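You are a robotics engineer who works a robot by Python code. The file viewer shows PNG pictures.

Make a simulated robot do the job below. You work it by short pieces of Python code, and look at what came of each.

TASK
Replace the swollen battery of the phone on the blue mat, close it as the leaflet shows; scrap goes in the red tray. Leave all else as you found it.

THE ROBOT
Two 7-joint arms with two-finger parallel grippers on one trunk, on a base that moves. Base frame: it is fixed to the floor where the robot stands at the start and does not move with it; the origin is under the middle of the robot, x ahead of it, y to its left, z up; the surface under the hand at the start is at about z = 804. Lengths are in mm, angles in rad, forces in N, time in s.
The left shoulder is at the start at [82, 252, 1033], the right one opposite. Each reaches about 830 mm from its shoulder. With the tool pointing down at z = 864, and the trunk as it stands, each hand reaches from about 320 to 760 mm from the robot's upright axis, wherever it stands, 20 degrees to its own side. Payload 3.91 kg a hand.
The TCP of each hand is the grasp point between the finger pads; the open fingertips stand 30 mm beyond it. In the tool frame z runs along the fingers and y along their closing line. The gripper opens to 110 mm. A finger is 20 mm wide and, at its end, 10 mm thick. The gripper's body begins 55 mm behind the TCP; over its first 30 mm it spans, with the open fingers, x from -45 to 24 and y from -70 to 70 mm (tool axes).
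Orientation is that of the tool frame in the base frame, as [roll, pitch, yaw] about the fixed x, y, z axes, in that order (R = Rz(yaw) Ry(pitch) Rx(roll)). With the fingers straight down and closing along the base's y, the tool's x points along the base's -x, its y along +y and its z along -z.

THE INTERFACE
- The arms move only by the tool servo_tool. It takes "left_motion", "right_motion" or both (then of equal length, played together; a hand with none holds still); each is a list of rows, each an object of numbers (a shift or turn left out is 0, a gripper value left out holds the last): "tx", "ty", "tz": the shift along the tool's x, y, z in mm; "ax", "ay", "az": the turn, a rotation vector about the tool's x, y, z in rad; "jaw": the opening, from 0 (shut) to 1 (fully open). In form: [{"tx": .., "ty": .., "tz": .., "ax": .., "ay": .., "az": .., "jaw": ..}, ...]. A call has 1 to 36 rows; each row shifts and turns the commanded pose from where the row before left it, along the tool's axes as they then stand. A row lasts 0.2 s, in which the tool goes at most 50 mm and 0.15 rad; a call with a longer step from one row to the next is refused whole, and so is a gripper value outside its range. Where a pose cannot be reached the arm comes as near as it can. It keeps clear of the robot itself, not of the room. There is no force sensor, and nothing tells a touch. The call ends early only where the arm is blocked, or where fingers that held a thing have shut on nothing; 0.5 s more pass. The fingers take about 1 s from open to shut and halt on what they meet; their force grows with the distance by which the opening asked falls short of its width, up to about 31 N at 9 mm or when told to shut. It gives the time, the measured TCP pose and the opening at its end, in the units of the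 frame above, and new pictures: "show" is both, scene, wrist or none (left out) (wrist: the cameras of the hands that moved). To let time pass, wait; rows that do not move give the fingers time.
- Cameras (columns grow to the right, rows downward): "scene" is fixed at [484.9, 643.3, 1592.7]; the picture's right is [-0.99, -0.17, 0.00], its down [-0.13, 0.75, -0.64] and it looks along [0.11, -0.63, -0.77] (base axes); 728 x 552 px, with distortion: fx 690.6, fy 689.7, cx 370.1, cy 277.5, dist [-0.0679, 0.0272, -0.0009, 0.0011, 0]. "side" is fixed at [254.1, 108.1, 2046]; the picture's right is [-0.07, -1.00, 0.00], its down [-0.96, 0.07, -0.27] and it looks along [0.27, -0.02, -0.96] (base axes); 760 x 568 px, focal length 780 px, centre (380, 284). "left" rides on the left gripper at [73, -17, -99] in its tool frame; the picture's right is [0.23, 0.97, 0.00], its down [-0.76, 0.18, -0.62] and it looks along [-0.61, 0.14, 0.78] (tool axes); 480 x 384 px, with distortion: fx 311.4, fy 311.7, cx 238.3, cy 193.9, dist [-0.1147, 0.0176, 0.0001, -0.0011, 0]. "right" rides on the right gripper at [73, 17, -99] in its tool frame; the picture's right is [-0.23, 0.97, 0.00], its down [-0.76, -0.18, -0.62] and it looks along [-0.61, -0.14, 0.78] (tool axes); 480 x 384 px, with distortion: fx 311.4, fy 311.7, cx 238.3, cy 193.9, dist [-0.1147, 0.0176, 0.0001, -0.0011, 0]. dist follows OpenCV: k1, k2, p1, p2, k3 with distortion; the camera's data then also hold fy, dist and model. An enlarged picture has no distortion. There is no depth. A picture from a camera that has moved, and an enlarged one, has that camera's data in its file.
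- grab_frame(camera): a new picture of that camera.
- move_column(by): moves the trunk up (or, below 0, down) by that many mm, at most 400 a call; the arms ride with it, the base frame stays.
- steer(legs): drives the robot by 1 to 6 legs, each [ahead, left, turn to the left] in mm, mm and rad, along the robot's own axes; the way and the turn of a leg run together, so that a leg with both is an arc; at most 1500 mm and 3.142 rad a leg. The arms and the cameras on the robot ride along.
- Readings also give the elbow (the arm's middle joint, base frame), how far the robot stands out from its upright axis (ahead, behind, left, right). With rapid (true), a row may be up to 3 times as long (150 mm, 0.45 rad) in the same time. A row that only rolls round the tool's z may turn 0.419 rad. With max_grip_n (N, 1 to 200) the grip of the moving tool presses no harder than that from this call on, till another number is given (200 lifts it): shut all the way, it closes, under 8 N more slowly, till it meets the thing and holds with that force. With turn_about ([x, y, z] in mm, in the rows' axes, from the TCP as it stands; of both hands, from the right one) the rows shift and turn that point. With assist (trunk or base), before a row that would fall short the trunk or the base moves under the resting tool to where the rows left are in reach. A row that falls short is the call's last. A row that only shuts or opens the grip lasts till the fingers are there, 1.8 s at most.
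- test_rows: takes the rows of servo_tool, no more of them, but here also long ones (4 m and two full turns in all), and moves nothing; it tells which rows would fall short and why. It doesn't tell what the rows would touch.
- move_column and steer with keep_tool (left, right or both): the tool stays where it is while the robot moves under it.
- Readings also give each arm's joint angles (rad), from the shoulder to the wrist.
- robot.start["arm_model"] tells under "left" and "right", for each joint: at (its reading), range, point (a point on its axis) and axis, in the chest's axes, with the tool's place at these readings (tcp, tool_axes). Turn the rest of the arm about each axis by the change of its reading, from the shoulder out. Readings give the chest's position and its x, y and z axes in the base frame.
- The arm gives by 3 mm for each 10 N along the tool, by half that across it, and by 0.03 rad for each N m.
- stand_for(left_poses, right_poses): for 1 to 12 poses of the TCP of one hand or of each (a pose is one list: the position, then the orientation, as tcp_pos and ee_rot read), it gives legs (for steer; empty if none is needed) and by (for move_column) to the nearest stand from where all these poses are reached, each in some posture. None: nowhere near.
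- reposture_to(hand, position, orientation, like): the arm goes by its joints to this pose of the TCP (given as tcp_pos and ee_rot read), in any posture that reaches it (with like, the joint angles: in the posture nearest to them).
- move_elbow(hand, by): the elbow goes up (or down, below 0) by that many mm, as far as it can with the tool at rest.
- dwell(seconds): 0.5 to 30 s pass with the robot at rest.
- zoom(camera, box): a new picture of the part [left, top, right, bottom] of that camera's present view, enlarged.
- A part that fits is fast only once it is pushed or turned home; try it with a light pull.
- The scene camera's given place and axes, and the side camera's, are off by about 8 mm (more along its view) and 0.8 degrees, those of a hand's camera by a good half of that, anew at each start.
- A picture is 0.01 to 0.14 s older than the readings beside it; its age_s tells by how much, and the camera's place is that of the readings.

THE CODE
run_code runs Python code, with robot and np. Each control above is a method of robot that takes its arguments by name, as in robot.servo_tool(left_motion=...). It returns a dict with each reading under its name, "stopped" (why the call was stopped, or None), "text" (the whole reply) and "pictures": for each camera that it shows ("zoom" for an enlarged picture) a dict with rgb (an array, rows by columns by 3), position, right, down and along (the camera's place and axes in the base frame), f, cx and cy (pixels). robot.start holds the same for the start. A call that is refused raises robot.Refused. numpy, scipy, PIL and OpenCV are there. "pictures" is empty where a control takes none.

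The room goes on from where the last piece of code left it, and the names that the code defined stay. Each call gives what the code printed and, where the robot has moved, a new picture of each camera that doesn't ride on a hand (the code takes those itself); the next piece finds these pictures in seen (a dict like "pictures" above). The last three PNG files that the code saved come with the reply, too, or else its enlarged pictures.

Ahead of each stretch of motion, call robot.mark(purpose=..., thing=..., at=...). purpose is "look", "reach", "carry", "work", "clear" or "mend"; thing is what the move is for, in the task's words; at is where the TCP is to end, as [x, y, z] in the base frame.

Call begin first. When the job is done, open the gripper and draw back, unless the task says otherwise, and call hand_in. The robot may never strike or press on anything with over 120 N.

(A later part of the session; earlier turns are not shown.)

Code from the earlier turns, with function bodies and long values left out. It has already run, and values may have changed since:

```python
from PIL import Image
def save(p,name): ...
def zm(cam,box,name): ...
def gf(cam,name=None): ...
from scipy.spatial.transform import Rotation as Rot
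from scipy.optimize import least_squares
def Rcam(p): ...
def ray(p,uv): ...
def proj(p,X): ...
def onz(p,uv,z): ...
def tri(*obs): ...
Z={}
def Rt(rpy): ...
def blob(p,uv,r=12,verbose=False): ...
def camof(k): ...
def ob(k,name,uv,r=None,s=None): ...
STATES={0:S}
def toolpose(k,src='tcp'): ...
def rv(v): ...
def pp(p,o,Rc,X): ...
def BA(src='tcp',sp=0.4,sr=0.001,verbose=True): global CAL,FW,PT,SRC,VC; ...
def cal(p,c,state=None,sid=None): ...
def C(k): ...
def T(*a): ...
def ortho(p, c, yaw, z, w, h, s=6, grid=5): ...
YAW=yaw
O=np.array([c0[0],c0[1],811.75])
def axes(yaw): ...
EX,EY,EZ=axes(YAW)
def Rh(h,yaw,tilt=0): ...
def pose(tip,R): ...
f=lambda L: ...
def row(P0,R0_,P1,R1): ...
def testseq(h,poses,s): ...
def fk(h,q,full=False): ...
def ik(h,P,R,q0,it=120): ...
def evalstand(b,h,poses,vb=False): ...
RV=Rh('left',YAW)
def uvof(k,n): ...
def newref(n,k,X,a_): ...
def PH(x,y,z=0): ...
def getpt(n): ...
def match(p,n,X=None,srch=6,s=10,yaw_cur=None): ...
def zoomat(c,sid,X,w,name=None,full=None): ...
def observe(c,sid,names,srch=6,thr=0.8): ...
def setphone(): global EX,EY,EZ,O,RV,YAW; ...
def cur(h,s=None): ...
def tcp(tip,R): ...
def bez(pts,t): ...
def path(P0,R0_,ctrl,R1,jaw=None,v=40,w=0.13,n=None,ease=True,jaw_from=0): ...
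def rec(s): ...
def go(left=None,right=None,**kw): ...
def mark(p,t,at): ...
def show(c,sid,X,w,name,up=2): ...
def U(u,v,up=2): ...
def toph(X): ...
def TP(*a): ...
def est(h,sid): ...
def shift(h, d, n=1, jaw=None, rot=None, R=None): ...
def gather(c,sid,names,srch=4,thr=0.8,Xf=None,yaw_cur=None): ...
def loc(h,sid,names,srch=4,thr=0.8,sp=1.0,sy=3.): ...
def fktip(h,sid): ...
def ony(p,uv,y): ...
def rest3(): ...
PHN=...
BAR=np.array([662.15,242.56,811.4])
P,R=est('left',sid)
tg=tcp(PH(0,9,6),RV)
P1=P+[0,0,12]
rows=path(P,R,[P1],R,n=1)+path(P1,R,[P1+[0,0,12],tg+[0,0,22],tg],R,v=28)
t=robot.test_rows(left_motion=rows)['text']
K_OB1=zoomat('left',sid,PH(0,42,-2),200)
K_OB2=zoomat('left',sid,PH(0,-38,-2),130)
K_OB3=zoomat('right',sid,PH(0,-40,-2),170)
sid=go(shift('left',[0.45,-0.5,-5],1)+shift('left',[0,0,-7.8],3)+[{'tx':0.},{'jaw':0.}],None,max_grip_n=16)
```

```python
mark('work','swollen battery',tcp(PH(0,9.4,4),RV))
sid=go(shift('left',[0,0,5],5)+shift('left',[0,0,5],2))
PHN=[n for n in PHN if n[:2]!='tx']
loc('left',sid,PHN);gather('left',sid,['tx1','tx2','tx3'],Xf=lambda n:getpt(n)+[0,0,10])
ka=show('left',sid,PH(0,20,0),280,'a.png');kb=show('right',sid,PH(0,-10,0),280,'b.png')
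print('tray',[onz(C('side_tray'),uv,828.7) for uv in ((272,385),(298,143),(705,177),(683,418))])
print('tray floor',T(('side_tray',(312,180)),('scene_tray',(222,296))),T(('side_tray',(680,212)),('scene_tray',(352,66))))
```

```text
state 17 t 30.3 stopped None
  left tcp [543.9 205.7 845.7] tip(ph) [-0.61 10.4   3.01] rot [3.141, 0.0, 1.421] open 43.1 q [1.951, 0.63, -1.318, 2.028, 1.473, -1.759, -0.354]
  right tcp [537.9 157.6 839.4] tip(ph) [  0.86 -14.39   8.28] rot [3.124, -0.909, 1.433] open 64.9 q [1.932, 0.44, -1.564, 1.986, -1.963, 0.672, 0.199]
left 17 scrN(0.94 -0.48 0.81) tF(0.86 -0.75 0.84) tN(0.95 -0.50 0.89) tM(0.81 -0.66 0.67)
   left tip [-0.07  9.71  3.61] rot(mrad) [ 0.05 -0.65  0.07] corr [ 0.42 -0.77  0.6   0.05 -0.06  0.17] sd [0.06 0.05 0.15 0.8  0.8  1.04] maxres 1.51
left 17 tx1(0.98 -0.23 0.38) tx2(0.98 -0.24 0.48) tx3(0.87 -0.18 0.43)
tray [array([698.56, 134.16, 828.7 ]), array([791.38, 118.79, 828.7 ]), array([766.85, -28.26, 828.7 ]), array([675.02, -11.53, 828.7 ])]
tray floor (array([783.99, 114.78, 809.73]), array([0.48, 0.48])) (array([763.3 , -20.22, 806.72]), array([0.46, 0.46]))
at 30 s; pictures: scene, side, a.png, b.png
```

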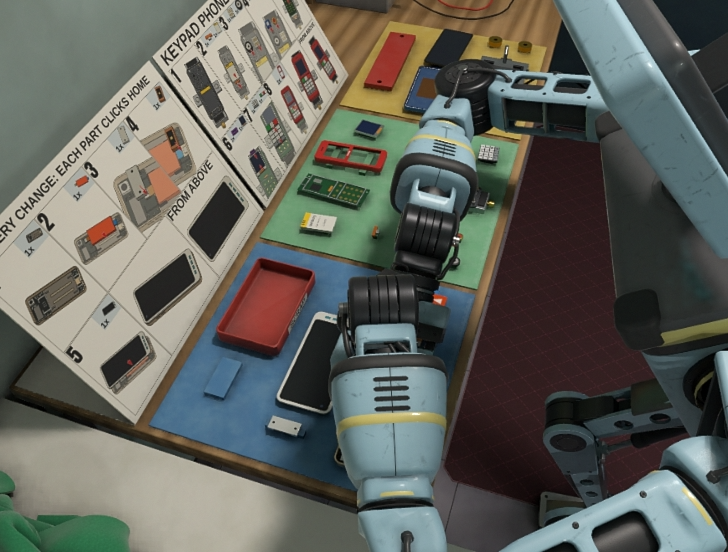

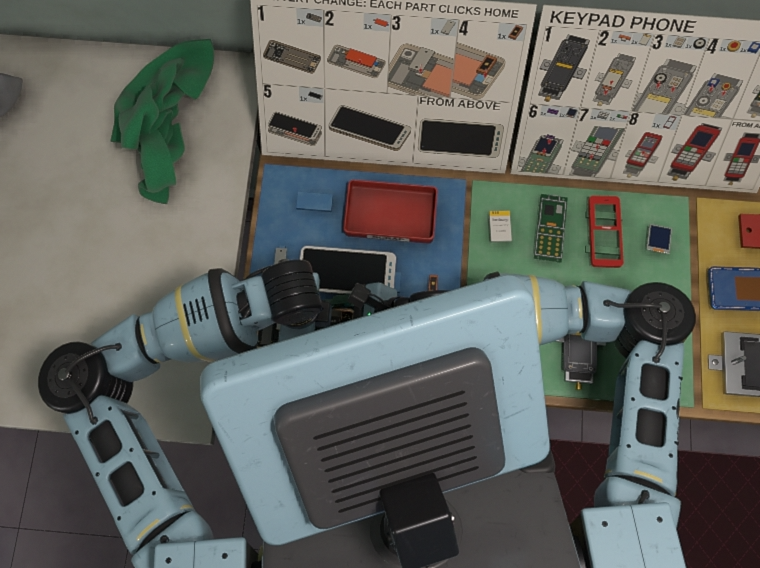

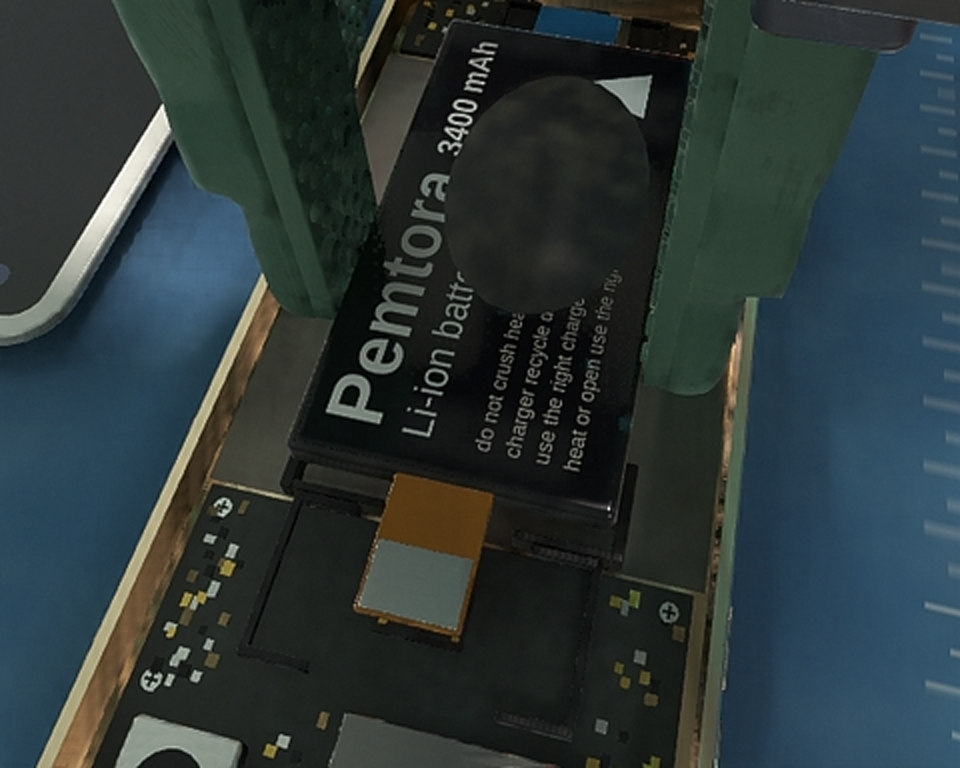

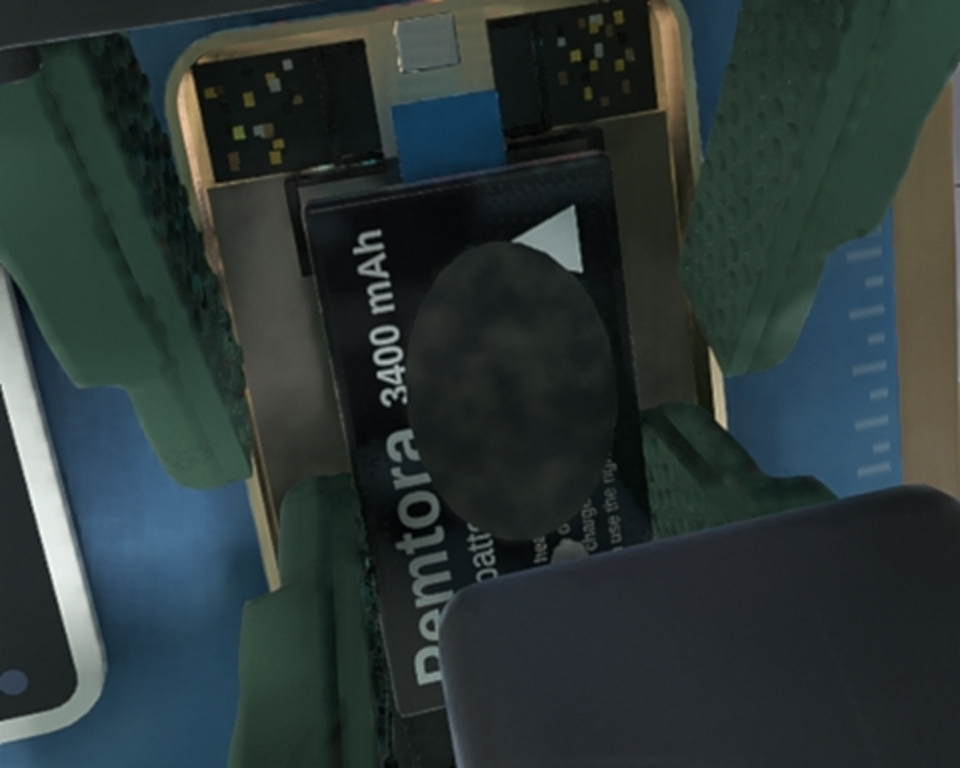

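```python
d=PT['ntB']-PT['ntC'];print('nb yaw tri',np.arctan2(-d[0],d[1]))
d=onz(C('side_bat'),(171,183),817)-onz(C('side_bat'),(467,206),817);YNB=np.arctan2(-d[0],d[1]);print(YNB)
ex,ey,_=axes(YNB);NB=PT['ntC']+15.6*ex+34.8*ey;print(NB,(PT['ncon']-NB)@np.array([ex,ey,EZ]).T)
TRAY=np.array([732.95,53.3,806.7]);RT=Rh('left',-0.165)
P,R=est('right',15);P=P-[0,0,4];R=Rh('left',YAW,-0.9)
P1=P-8*EY+15*EZ;P2=P1-32*EY+14*EZ;RW=Rh('left',YNB,-0.45);tw=tcp(NB+[0,0,40],RW)
rrows=path(P,R,[P1],R,n=1)+path(P1,R,[P2],R,n=1)+path(P2,R,[P2-45*EY+15*EZ,tw],RW,jaw=56,v=30,ease=False,jaw_from=0.4)
P,R=est('left',sid);P1=P+[0,0,16];tg=tcp(TRAY+9*EY-1.5*EX+[0,0,30],RT)
lrows=path(P,R,[P1],R,n=2,ease=False)+path(P1,R,[P1+[0,0,25],tg+[0,0,18],tg],RT,v=36)
print(len(lrows),len(rrows),[round(r['ty'],1) for r in lrows],[round(r['tz'],1) for r in lrows])
t=robot.test_rows(left_motion=lrows,right_motion=rrows+[{'tx':0.}]*(len(lrows)-len(rrows)))['text'];print(t)
def simrows(h,P,R,rows):
    out=[]
    for r in rows:
        P=P+R@np.array([r.get(k,0) for k in('tx','ty','tz')]);R=R@rv([r.get(k,0) for k in('ax','ay','az')]);out.append(toph(P+30*R[:,2]))
    return np.array(out)
print(simrows('left',P,R,lrows));print(simrows('right',est('right',15)[0]-[0,0,4],Rh('left',YAW,-0.9),rrows))
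```

```text
nb yaw tri -0.147406555934345
-0.1547280430343961
[502.54  35.9  817.29] [ 0.3  53.32 -0.21]
11 6 [0.0, 0.0, 12.3, 21.3, 26.0, 28.8, 29.7, 28.9, 26.2, 21.6, 13.6] [-8.0, -8.0, -9.3, -4.6, -2.8, -1.4, -0.2, 1.0, 2.1, 3.5, 7.2]
every row is in reach
[[  -0.07    9.71   11.61]
 [  -0.07    9.71   19.61]
 [  12.19    3.05   28.92]
 [  33.49   -8.52   33.54]
 [  59.48  -22.65   36.32]
 [  88.19  -38.25   37.7 ]
 [ 117.82  -54.35   37.86]
 [ 146.55  -69.96   36.87]
 [ 172.58  -84.1    34.73]
 [ 194.06  -95.77   31.24]
 [ 207.54 -103.1    24.01]]
[[   0.81  -22.27   18.93]
 [   0.81  -54.27   32.93]
 [  -0.38  -81.16   37.7 ]
 [  -3.82 -108.54   41.12]
 [  -9.19 -136.11   43.35]
 [ -16.2  -163.67   44.6 ]]
at 30 s; pictures: scene, side
```

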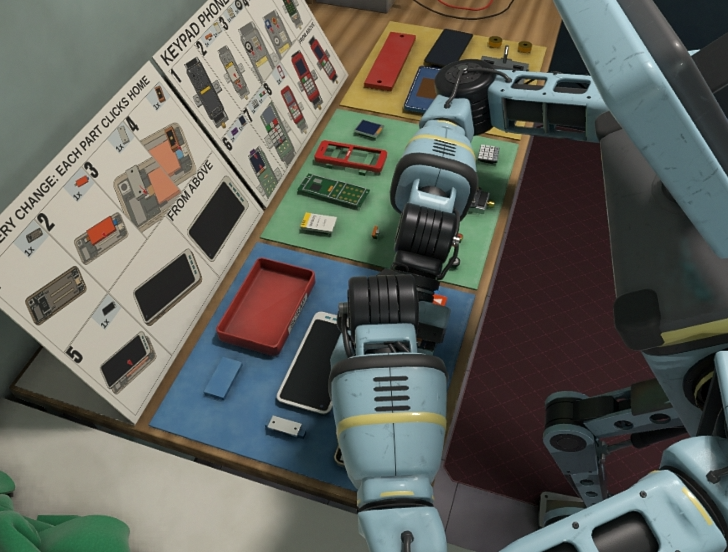

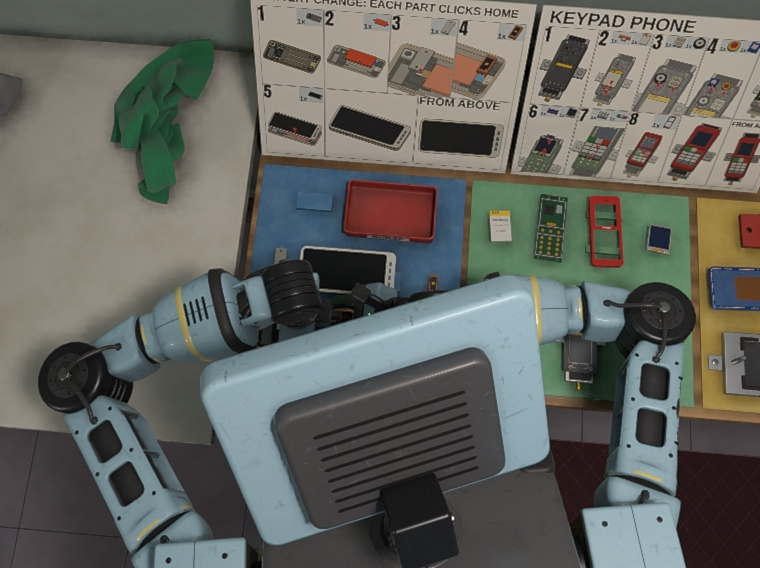

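```python
P,R=est('left',sid);P1=P+[0,0,18]
lrows=path(P,R,[P1],R,n=3,ease=False)+path(P1,R,[P1+[0,0,22],tg+[0,0,18],tg],RT,v=36)
mark('carry','swollen battery, to the red tray',tg-[0,0,29])
sid=go(lrows,rrows)
loc('left',sid,['key0','key1','key2','key3']);loc('right',sid,['key0','key3','nx1','nx2','nx3','ntA','ntB','g1','g3'])
print(est('left',sid)[0])
ka=show('left',sid,TRAY,400,'a.png');kb=show('right',sid,NB,300,'b.png');kc=show('scene',sid,PH(0,0,0),150,'c.png')
```

```text
state 18 t 33.3 stopped None
  left tcp [730.9  62.2 865.8] tip(ph) [ 205.67 -103.48   23.11] rot [-3.141, -0.004, 1.402] open 43.1 q [2.135, -0.084, -1.401, 0.75, 1.422, -1.67, -0.915]
  right tcp [499.2  23.4 882.8] tip(ph) [ -17.58 -163.5    43.08] rot [-3.139, -0.449, 1.411] open 56.0 q [2.243, 0.67, -1.587, 2.224, -1.564, 1.114, 0.155]
left 18 key0(0.98 -0.85 0.29) key1(0.98 -0.83 0.33) key2(0.99 -0.81 0.38) key3(0.98 -0.72 0.45)
   left tip [ 206.58 -103.46   23.32] rot(mrad) [  4.     0.75 -16.78] corr [ 0.91 -0.12  0.21  0.02  0.19  2.31] sd [0.19 0.28 0.29 0.8  0.78 1.99] maxres 0.69
right 18 key0(0.99 -0.91 -0.31) key3(0.99 -0.64 -0.30) nx1(0.98 -0.04 -0.14) nx2(0.98 -0.16 0.28) nx3(0.87 0.08 -0.15) ntA(1.00 0.04 0.29) ntB(1.00 0.21 0.37)
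   right tip [ -17.48 -163.49   44.43] rot(mrad) [448.93   0.52  -8.84] corr [ 0.11 -0.    1.35 -0.06  0.12  0.54] sd [0.06 0.06 0.1  0.79 0.71 0.39] maxres 1.81
[731.81  62.08 866.01]
at 33 s; pictures: scene, side, a.png, b.png, c.png
```

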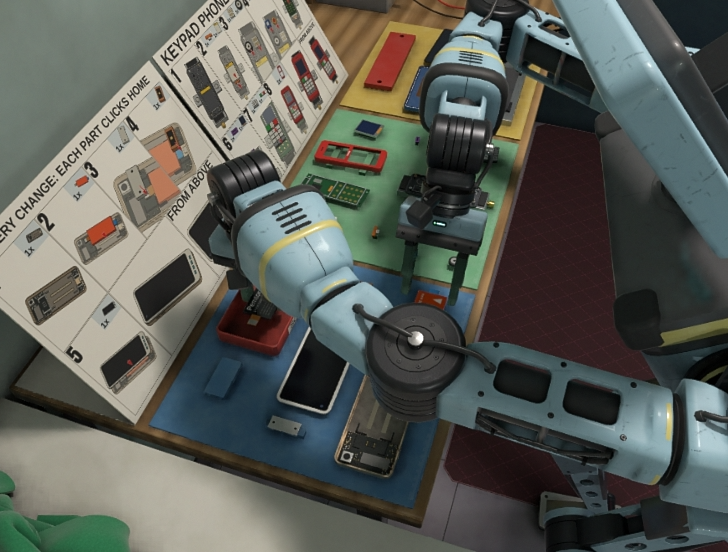

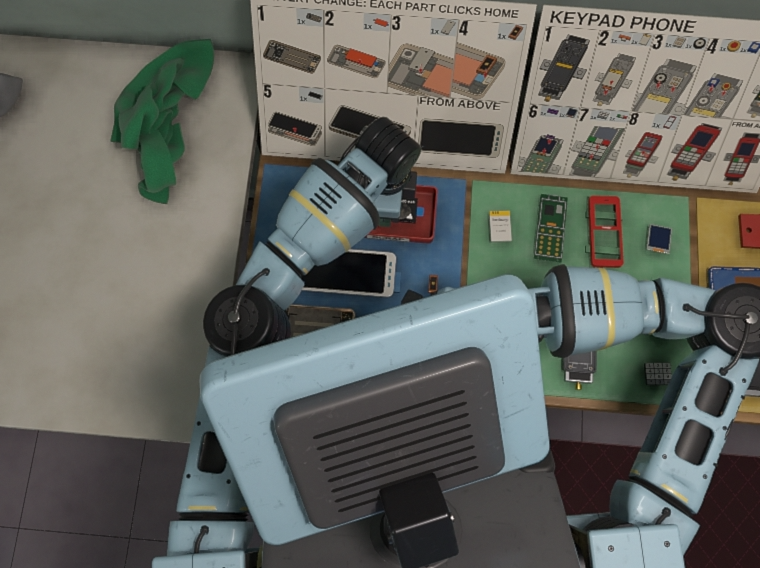

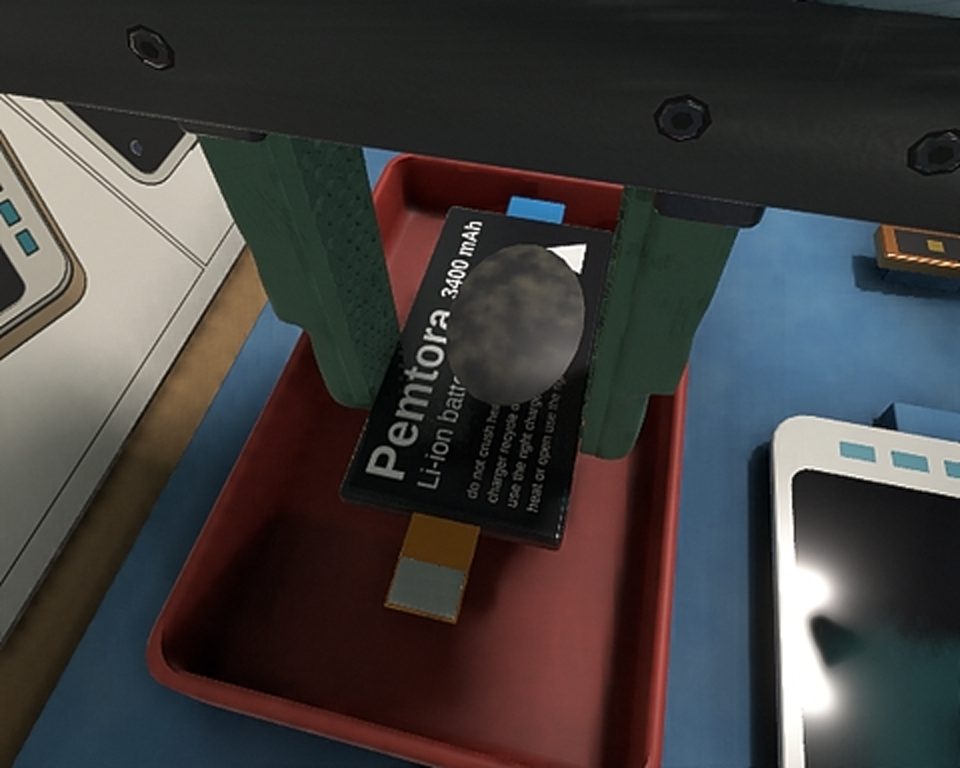

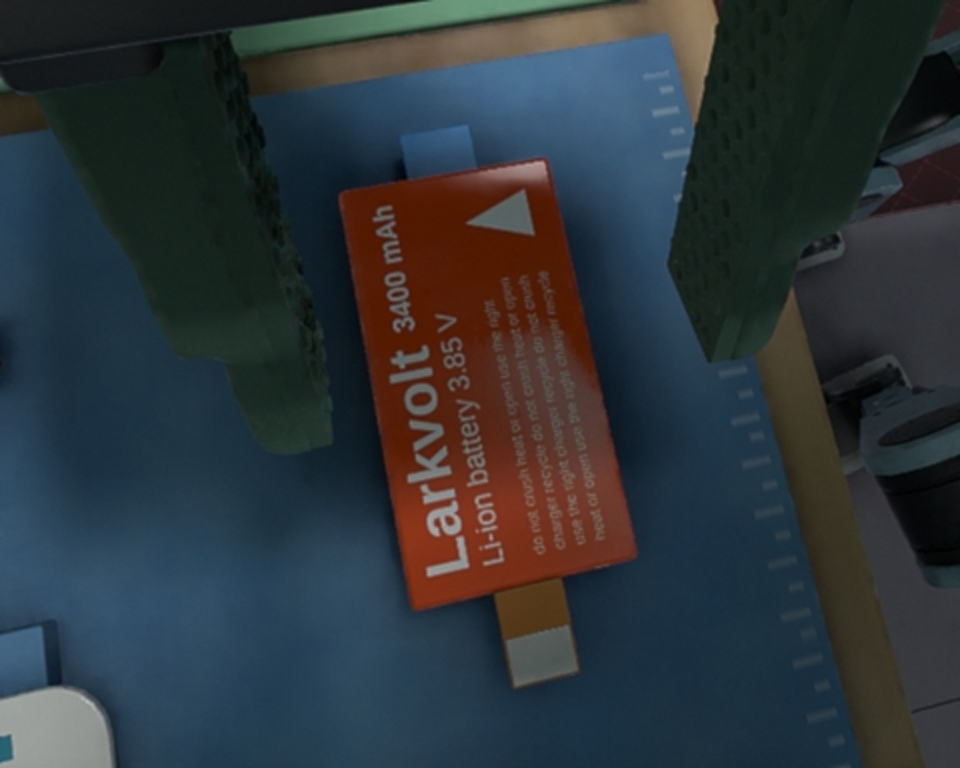

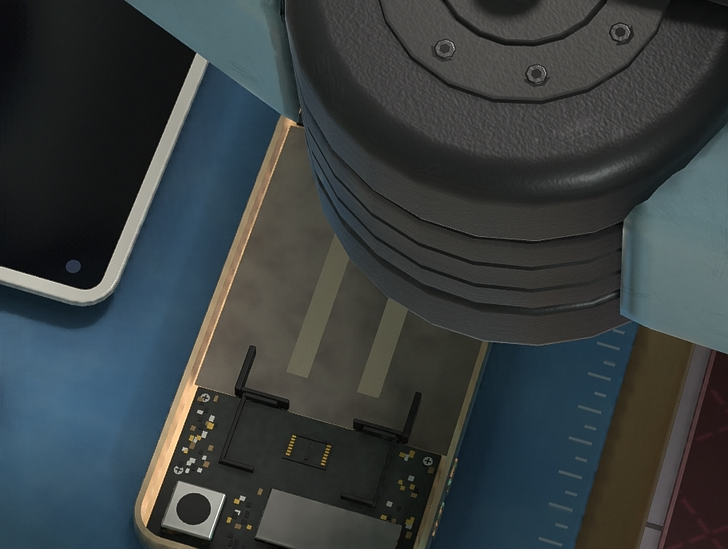

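```python
P,R=est('left',sid)
cs_=[R.T@(onz(C(ka),U(*uv),828.7)-P) for uv in ((162,655),(280,385),(665,560),(650,750),(520,173),(400,735))];print(np.array(cs_))
mark('carry','swollen battery, to the red tray',[733.8,62,837.5])
sid=go(shift('left',[2,0,-14],1)+shift('left',[0,0,-9],1)+shift('left',[0,0,-5.6],2)+[{'tx':0.}])
loc('left',sid,['key0','key1','key2','key3']);print(est('left',sid)[0])
ka=show('left',sid,TRAY,400,'a.png');kc=show('scene',sid,TRAY,120,'c.png')
```

```text
[[ 62.62  45.56  37.52]
 [  4.89  48.26  37.29]
 [ 25.35 -42.89  37.44]
 [ 57.5  -42.75  37.57]
 [-79.76   8.28  36.98]
 [ 64.79  -0.74  37.57]]
state 19 t 34.4 stopped None
  left tcp [733.1  60.7 838.1] tip(ph) [ 208.01 -104.73   -4.59] rot [-3.139, -0.001, 1.403] open 43.1 q [2.091, -0.091, -1.408, 0.726, 1.398, -1.63, -0.93]
  right tcp [499.   23.3 882.9] tip(ph) [ -17.77 -163.63   43.18] rot [-3.139, -0.449, 1.411] open 56.0 q [2.243, 0.67, -1.587, 2.224, -1.566, 1.114, 0.155]
left 19 key0(0.98 -0.63 -0.44) key1(0.98 -0.59 -0.45)
   left tip [ 208.61 -104.33   -4.6 ] rot(mrad) [  1.03   2.59 -18.57] corr [ 0.66  0.3  -0.01  0.01  0.   -0.48] sd [0.29 0.36 0.4  0.8  0.79 2.71] maxres 0.34
[733.76  61.   838.09]
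at 34 s; pictures: scene, side, a.png, c.png
```

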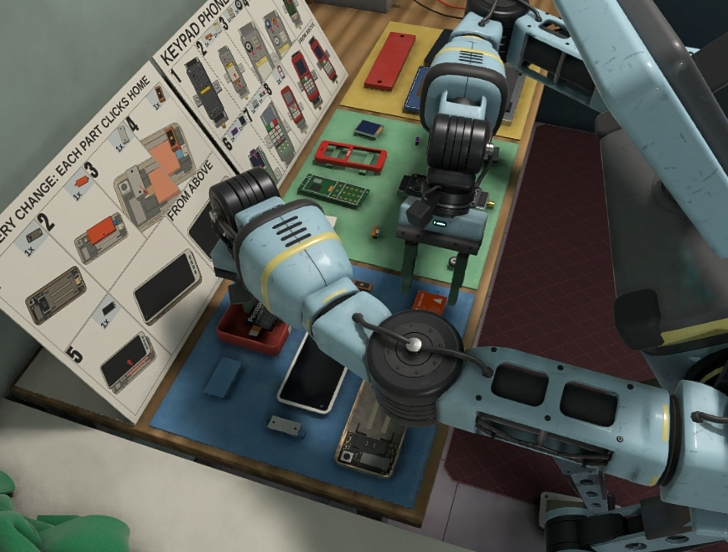

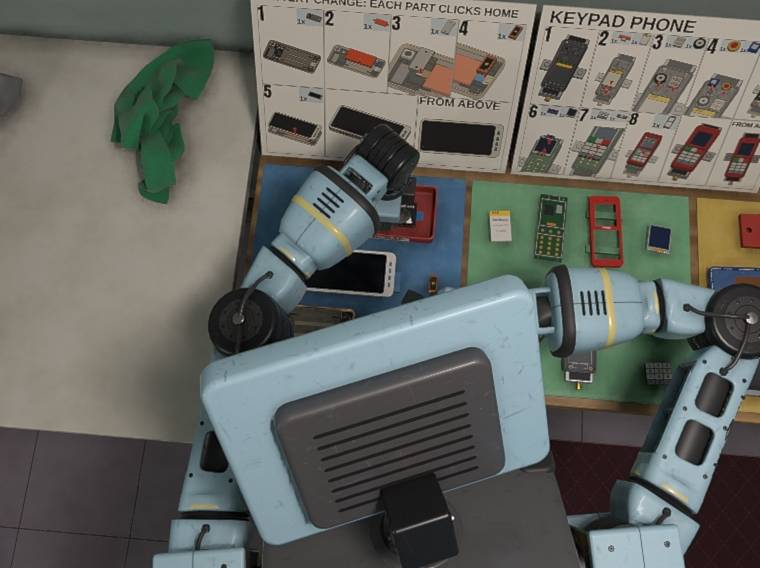

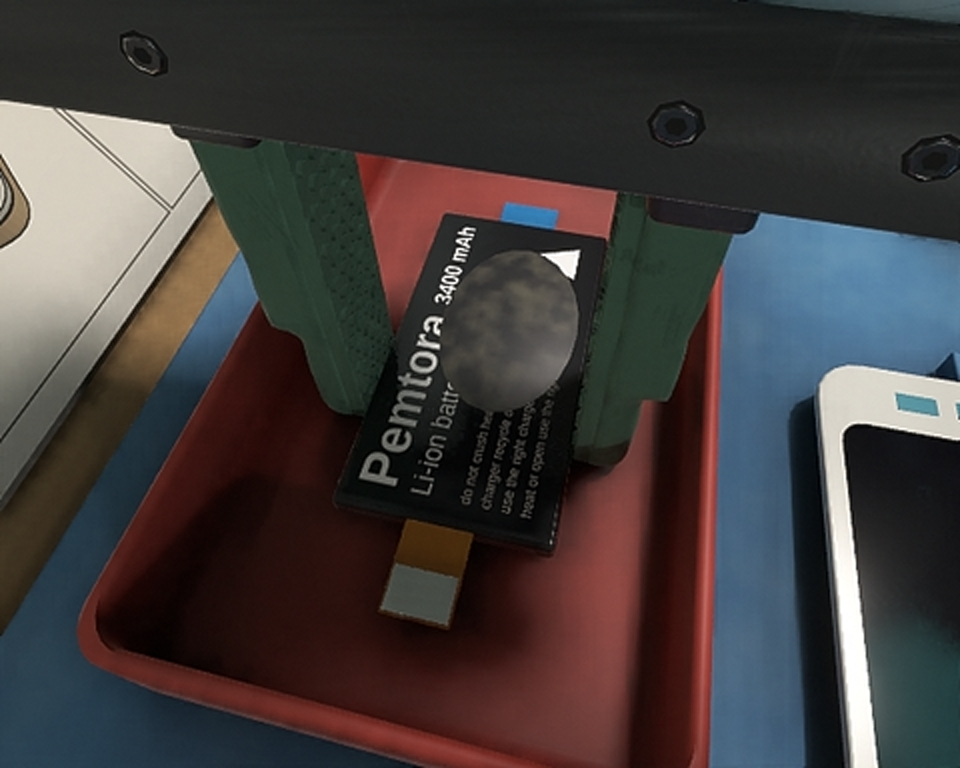

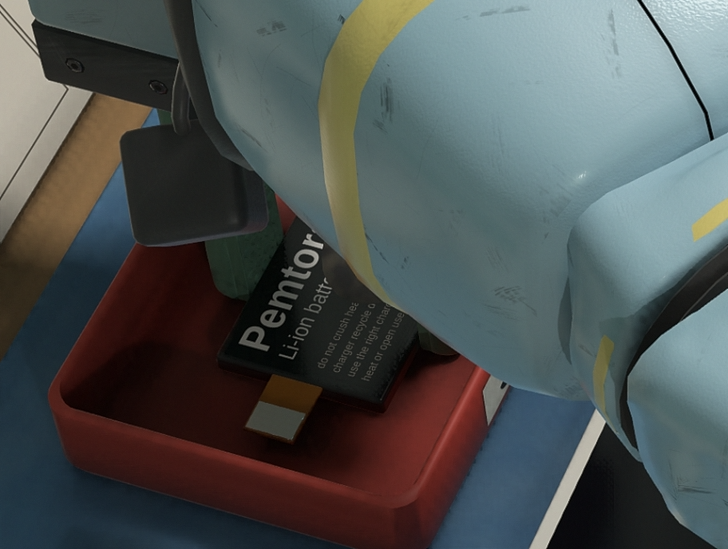

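```python
Image.fromarray(ortho(C(kb),NB,YNB,817.3,130,56,8)).save('c.png');K_NB=kb
P,R=est('left',sid);P0=P-[0,0,0.8];P1=P+[0,0,28];tl=tcp(PH(150,72,70),RV)
l0=shift('left',[0,0,-0.8],1)+[{'jaw':47.5/110}]
lrows=path(P0,R,[P1],R,n=1)+path(P1,R,[P1+[0,0,35],tl],RV,v=42)
P,R=est('right',18);RN=Rh('left',YNB);tg=tcp(NB-[0,0,3.8],RN)
rrows=path(P,R,[tg+[0,0,32],tg+[0,0,25],tg+[0,0,8]],RN,n=len(lrows)-2)+path(tg+[0,0,8],RN,[tg],RN,n=2)
t=robot.test_rows(left_motion=lrows,right_motion=rrows)['text'];print(t)
if 'every row' in t:
    mark('clear','swollen battery in the red tray',P0)
    sid=go(l0)
    mark('reach','new battery',tg)
    sid=go(lrows,rrows)
    NBN=['nx1','nx2','nx3','ntA','ntB']
    loc('right',sid,NBN);P,R=est('right',sid);print('battery in tool',R.T@(NB-P))
    ka=show('right',sid,NB,330,'a.png');show('side',sid,TRAY,130,'b.png')
```

```text
every row is in reach
state 20 t 35.4 stopped None
  left tcp [732.5  61.8 837.5] tip(ph) [ 207.31 -103.73   -5.19] rot [-3.141, -0.001, 1.404] open 46.9 q [2.089, -0.091, -1.408, 0.73, 1.396, -1.628, -0.929]
  right tcp [498.9  23.2 882.9] tip(ph) [ -17.91 -163.72   43.2 ] rot [-3.138, -0.45, 1.413] open 56.0 q [2.243, 0.67, -1.587, 2.224, -1.566, 1.114, 0.155]
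state 21 t 37.3 stopped None
  left tcp [702.2 245.4 912.1] tip(ph) [150.    73.12  69.41] rot [3.141, 0.005, 1.423] open 47.0 q [2.159, 0.483, -1.351, 1.339, 1.518, -1.778, -0.871]
  right tcp [501.4  34.8 842.9] tip(ph) [ -17.11 -164.83    0.21] rot [3.14, -0.003, 1.413] open 56.0 q [2.307, 0.358, -1.719, 2.009, -1.491, 1.422, 0.222]
right 21 nx1(0.98 -1.08 -1.04) nx2(0.96 -1.19 -0.77) nx3(0.91 -1.01 -1.03) ntA(0.99 -1.05 -0.82) ntB(1.00 -0.86 -0.68)
   right tip [ -15.99 -163.59    0.79] rot(mrad) [ 3.   -1.45 -7.69] corr [1.31 1.07 0.58 0.03 0.16 0.41] sd [0.04 0.07 0.12 0.78 0.79 0.82] maxres 1.67
battery in tool [-0.07 -0.21 26.19]
at 37 s; pictures: scene, side, c.png, a.png, b.png
```

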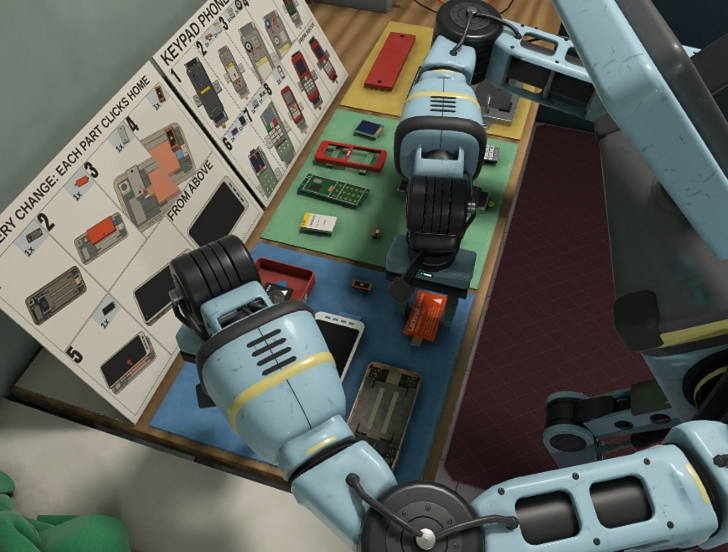

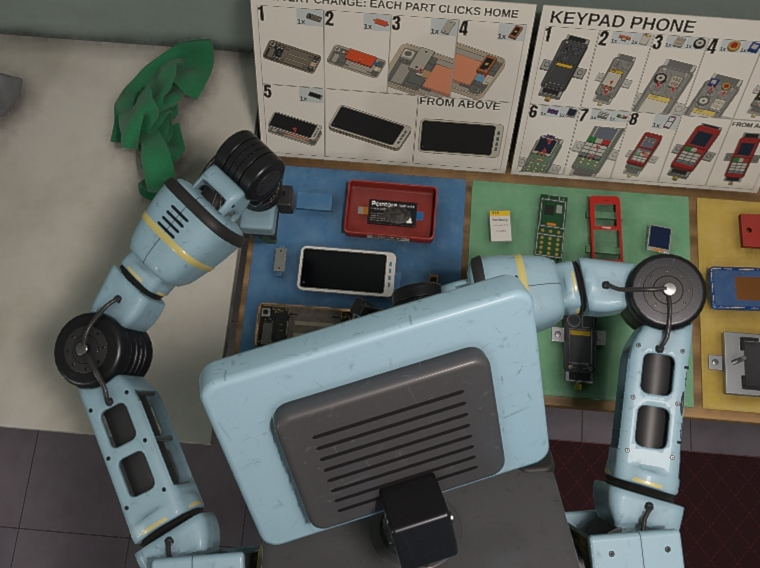

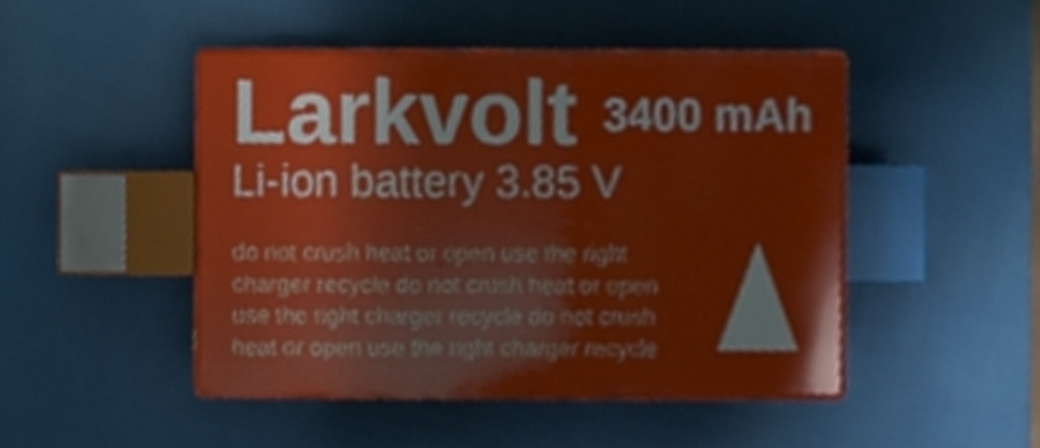

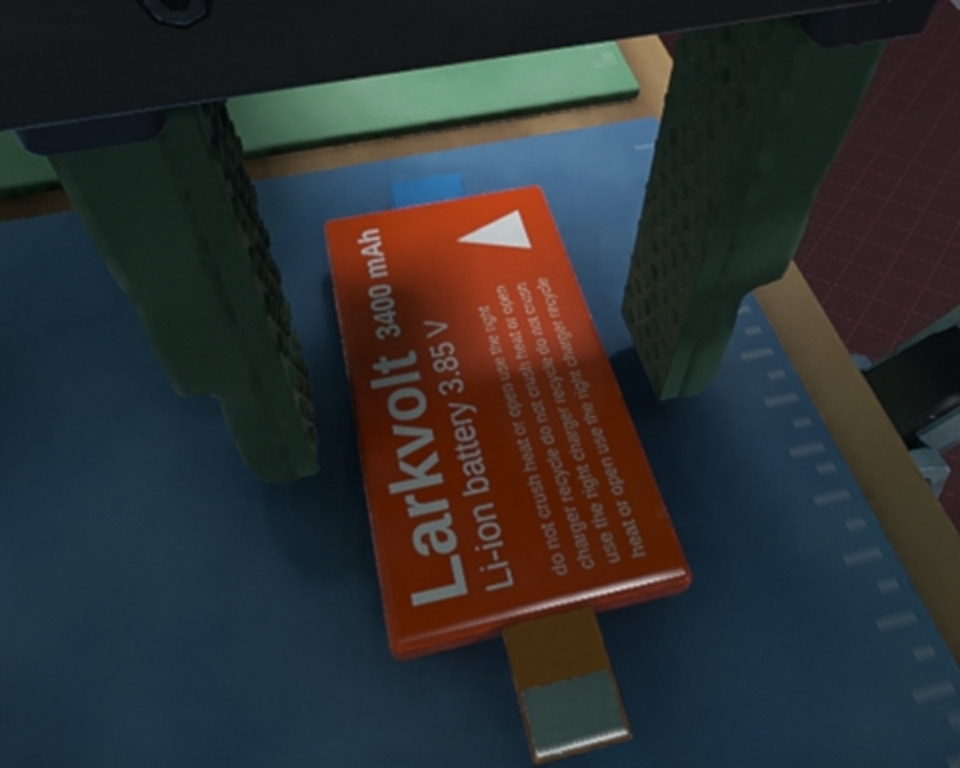

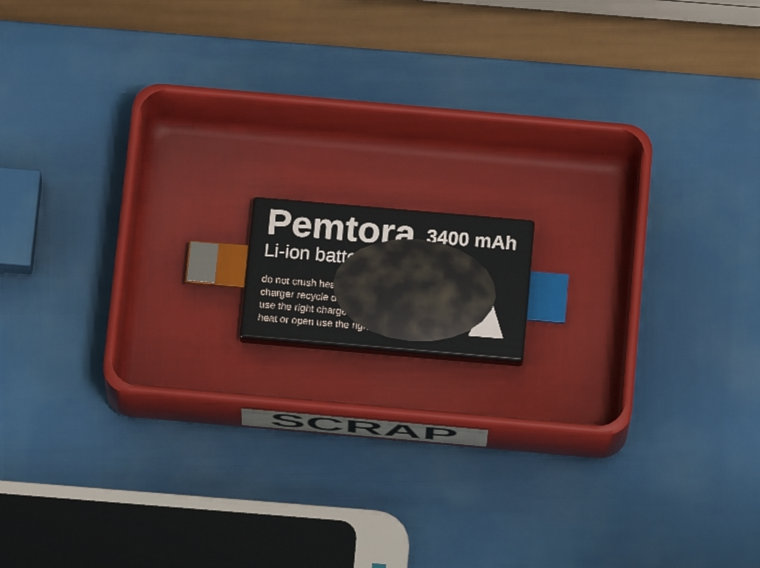

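```python
def fitpart(h,sid,names,c0,yaw0,Pt,Rtool=np.eye(3),srch=3,thr=0.8,pri=(1,1,1,20,20,20)):
    # part whose reference centre/yaw were c0,yaw0; guess: centre at Pt in the tool frame, axes along the tool's
    P,R=est(h,sid);A=np.array([[0,1,0],[1,0,0],[0,0,-1.]]).T
    Rg=R@Rtool@A;cg=P+R@np.array(Pt,float);Rz0=rv([0,0,yaw0]);mod={n:Rz0.T@(getpt(n)-c0) for n in names}
    yg=np.arctan2(Rg[1,0],Rg[0,0])
    out=gather(h,sid,names,srch,thr,Xf=lambda n:cg+Rg@mod[n],yaw_cur=YAW+yg-yaw0)
    cams={o[0]:C(o[0]) for o in out};rc={k:Rcam(c) for k,c in cams.items()}
    def res(v): return np.concatenate([(pp(Z[k],cams[k]['position'],rc[k],cg+v[:3]+rv(v[3:]/1000)@Rg@mod[n])-uv)/0.6 for k,n,uv,_,_ in out]+[v/np.array(pri,float)])
    sol=least_squares(res,np.zeros(6),loss='soft_l1',f_scale=2);v=sol.x;c=cg+v[:3];Rp=rv(v[3:]/1000)@Rg
    print('   part centre(ph)',toph(c),'rot(ph,mrad)',Rot.from_matrix(rv([0,0,YAW]).T@Rp).as_rotvec()*1000,'in tool',R.T@(c-P),'sd',np.sqrt(np.diag(np.linalg.inv(sol.jac.T@sol.jac))),'maxres',np.abs(sol.fun[:-6]).max().round(2) if out else None)
    return c,Rp
gather('scene',sid,PHN)
sid=go(None,[{'jaw':0.}],max_grip_n=24)
if 41<STATES[sid]['right_opening']<45:
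    P,R=est('right',sid-1);tg=tcp(PH(-0.3,-0.7,3),RV);P1=P+[0,0,8]
    rows=path(P,R,[P1],R,n=1)+path(P1,R,[P1+[0,0,12],tg+[0,0,22],tg],RV,v=30)
    t=robot.test_rows(right_motion=rows)['text'];print(t)
    if 'every row' in t:
        mark('carry','new battery, into the phone',tcp(PH(0,-0.7,-5.4),RV))
        sid=go(None,rows)
        loc('right',sid,PHN);fitpart('right',sid,NBN,NB,-0.157,[0,0,26.2])
        ka=show('right',sid,PH(0,10,0),350,'a.png');show('scene',sid,PH(0,0,0),130,'b.png');gf('left','c.png')
```

```text
scene 21 bF(0.97 -0.45 -0.03) bN(0.95 -0.44 -0.09) scrN(0.94 -0.52 -0.17) tN(0.94 -0.56 -0.06)
state 22 t 38.1 stopped None
  left tcp [702.6 245.9 912.2] tip(ph) [150.32  73.67  69.51] rot [3.141, 0.005, 1.423] open 47.0 q [2.159, 0.482, -1.351, 1.335, 1.518, -1.78, -0.871]
  right tcp [501.4  34.8 842.9] tip(ph) [ -17.11 -164.83    0.21] rot [3.14, -0.003, 1.413] open 43.3 q [2.307, 0.36, -1.719, 2.009, -1.491, 1.422, 0.222]
every row is in reach
state 23 t 40.3 stopped None
  left tcp [702.6 245.6 912.3] tip(ph) [150.37  73.44  69.61] rot [3.141, 0.003, 1.423] open 47.0 q [2.159, 0.482, -1.351, 1.335, 1.518, -1.78, -0.871]
  right tcp [543.1 195.3 845.9] tip(ph) [ 0.06 -0.06  3.21] rot [-3.139, 0.002, 1.422] open 43.3 q [2.271, -0.129, -1.689, 1.403, -1.44, 1.461, 0.096]
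right 23 scrN(0.92 -0.46 0.87) scrF(0.94 -0.08 0.90) tN(0.92 -0.38 1.04)
   right tip [ 0.24 -1.12  2.49] rot(mrad) [-2.07  2.55  1.35] corr [ 0.02 -1.08 -0.72 -0.07 -0.03  0.45] sd [0.07 0.05 0.15 0.8  0.8  1.05] maxres 1.27
right 23 nx1(0.98 -0.03 0.36) nx2(0.98 -0.08 0.20) nx3(0.91 -0.04 0.35) ntA(0.99 0.00 0.15) ntB(0.99 0.06 0.29)
   part centre(ph) [ 0.21 -0.88  6.14] rot(ph,mrad) [-7.83 -0.93  2.52] in tool [ 0.23 -0.04 26.35] sd [0.07 0.14 0.27 3.87 3.9  0.98] maxres 1.55
at 40 s; pictures: scene, side, a.png, b.png, c.png
```

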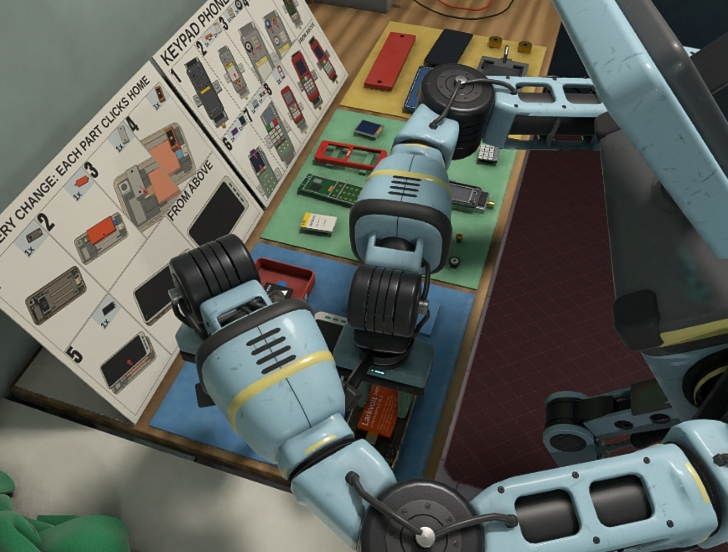

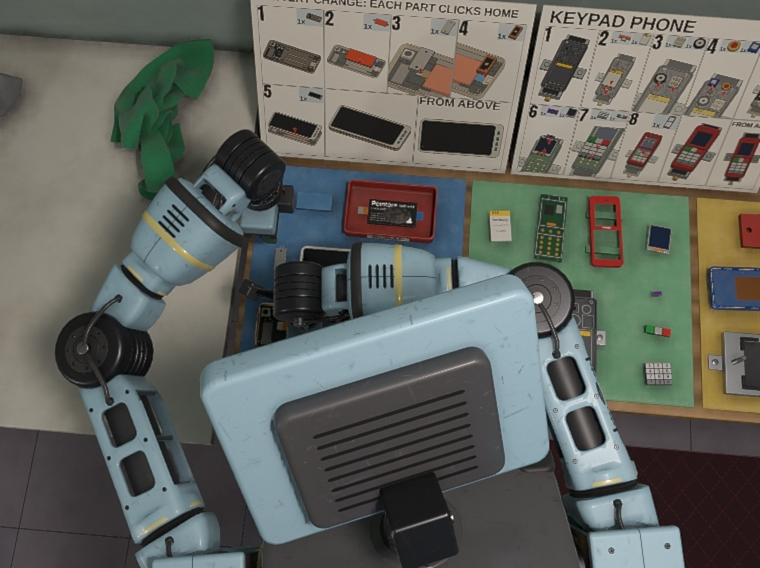

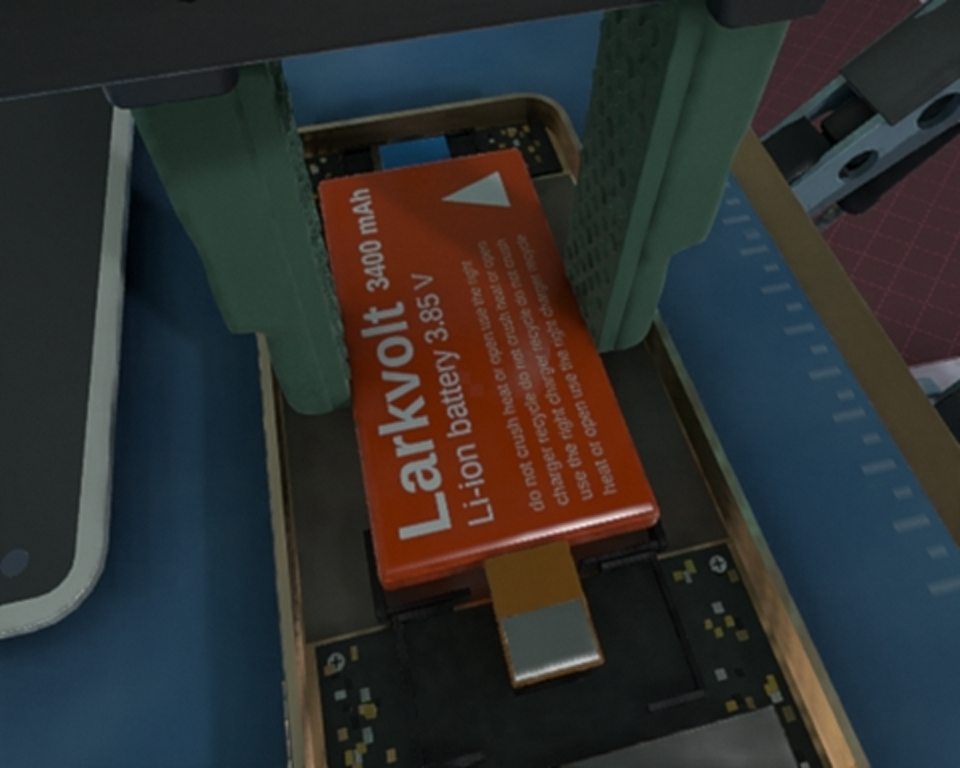

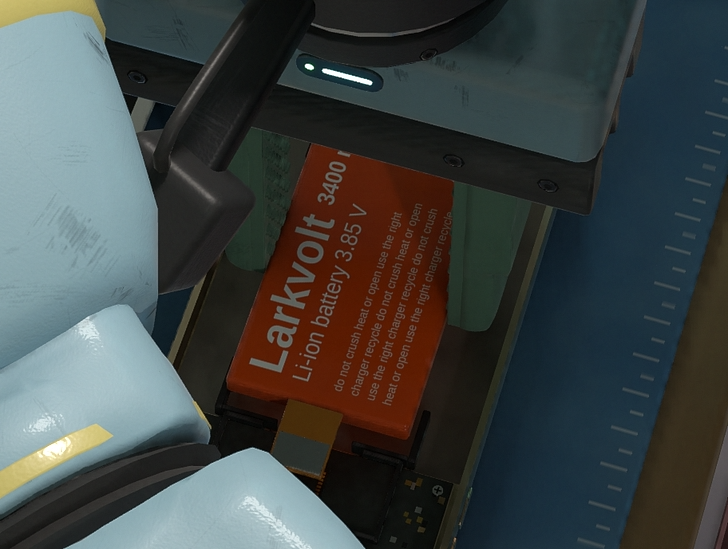

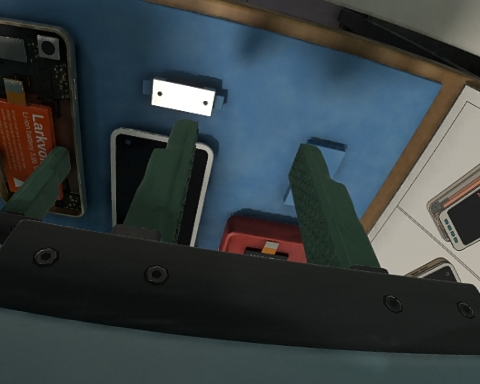

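```python
sid=go(None,shift('right',[-0.2,0.2,-3],1,rot=[0.003,0,-0.002])+shift('right',[0,0,-5],4))
loc('right',sid,PHN);fitpart('right',sid,NBN,NB,-0.157,[0,0,26.2])
loc('left',sid,PHN);gather('left',sid,['nx1','nx3','nx2'],Xf=lambda n:PH(0,-0.7,-1.65)+rv([0,0,YAW+0.157])@(getpt(n)-NB))
ka=show('right',sid,PH(0,10,0),350,'a.png');show('left',sid,PH(0,20,0),160,'b.png')
```

```text
state 24 t 41.5 stopped None
  left tcp [702.5 245.6 912.4] tip(ph) [150.27  73.36  69.71] rot [3.141, 0.005, 1.423] open 47.0 q [2.159, 0.482, -1.351, 1.335, 1.518, -1.78, -0.871]
  right tcp [542.8 194.8 837.7] tip(ph) [-0.17 -0.54 -4.99] rot [-3.139, 0.0, 1.422] open 43.3 q [2.258, -0.131, -1.698, 1.401, -1.45, 1.449, 0.096]
right 24 bN(0.92 -0.04 0.55) scrN(0.94 -0.15 -0.10) scrF(0.94 -0.32 -0.07) tN(0.91 -0.08 0.01)
   right tip [ 0.12 -0.4  -4.44] rot(mrad) [-0.75  2.74  0.92] corr [ 0.31  0.12  0.56 -0.72  0.25  0.02] sd [0.05 0.05 0.1  0.8  0.8  0.61] maxres 1.61
right 24 nx1(0.98 -0.02 0.36) nx2(0.98 -0.07 0.20) nx3(0.91 -0.03 0.34) ntA(0.99 -0.01 0.14) ntB(1.00 0.07 0.29)
   part centre(ph) [ 0.09 -0.17 -0.79] rot(ph,mrad) [-6.46 -0.99  2.11] in tool [ 0.23 -0.04 26.35] sd [0.06 0.13 0.27 3.87 3.92 0.98] maxres 1.4
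left 24 bF(0.94 -1.03 -0.14) scrF(0.91 -0.79 0.34) tF(0.92 -0.87 0.49) lens(0.99 -0.83 0.49)
   left tip [150.66  72.72  68.93] rot(mrad) [-4.68 -0.84  3.13] corr [ 0.28 -0.71 -0.78  0.28 -0.29  1.23] sd [0.17 0.15 0.28 0.78 0.81 0.9 ] maxres 1.15
left 24 nx1(0.98 -0.42 0.10) nx3(0.88 -0.52 0.04)
at 42 s; pictures: scene, side, a.png, b.png
```

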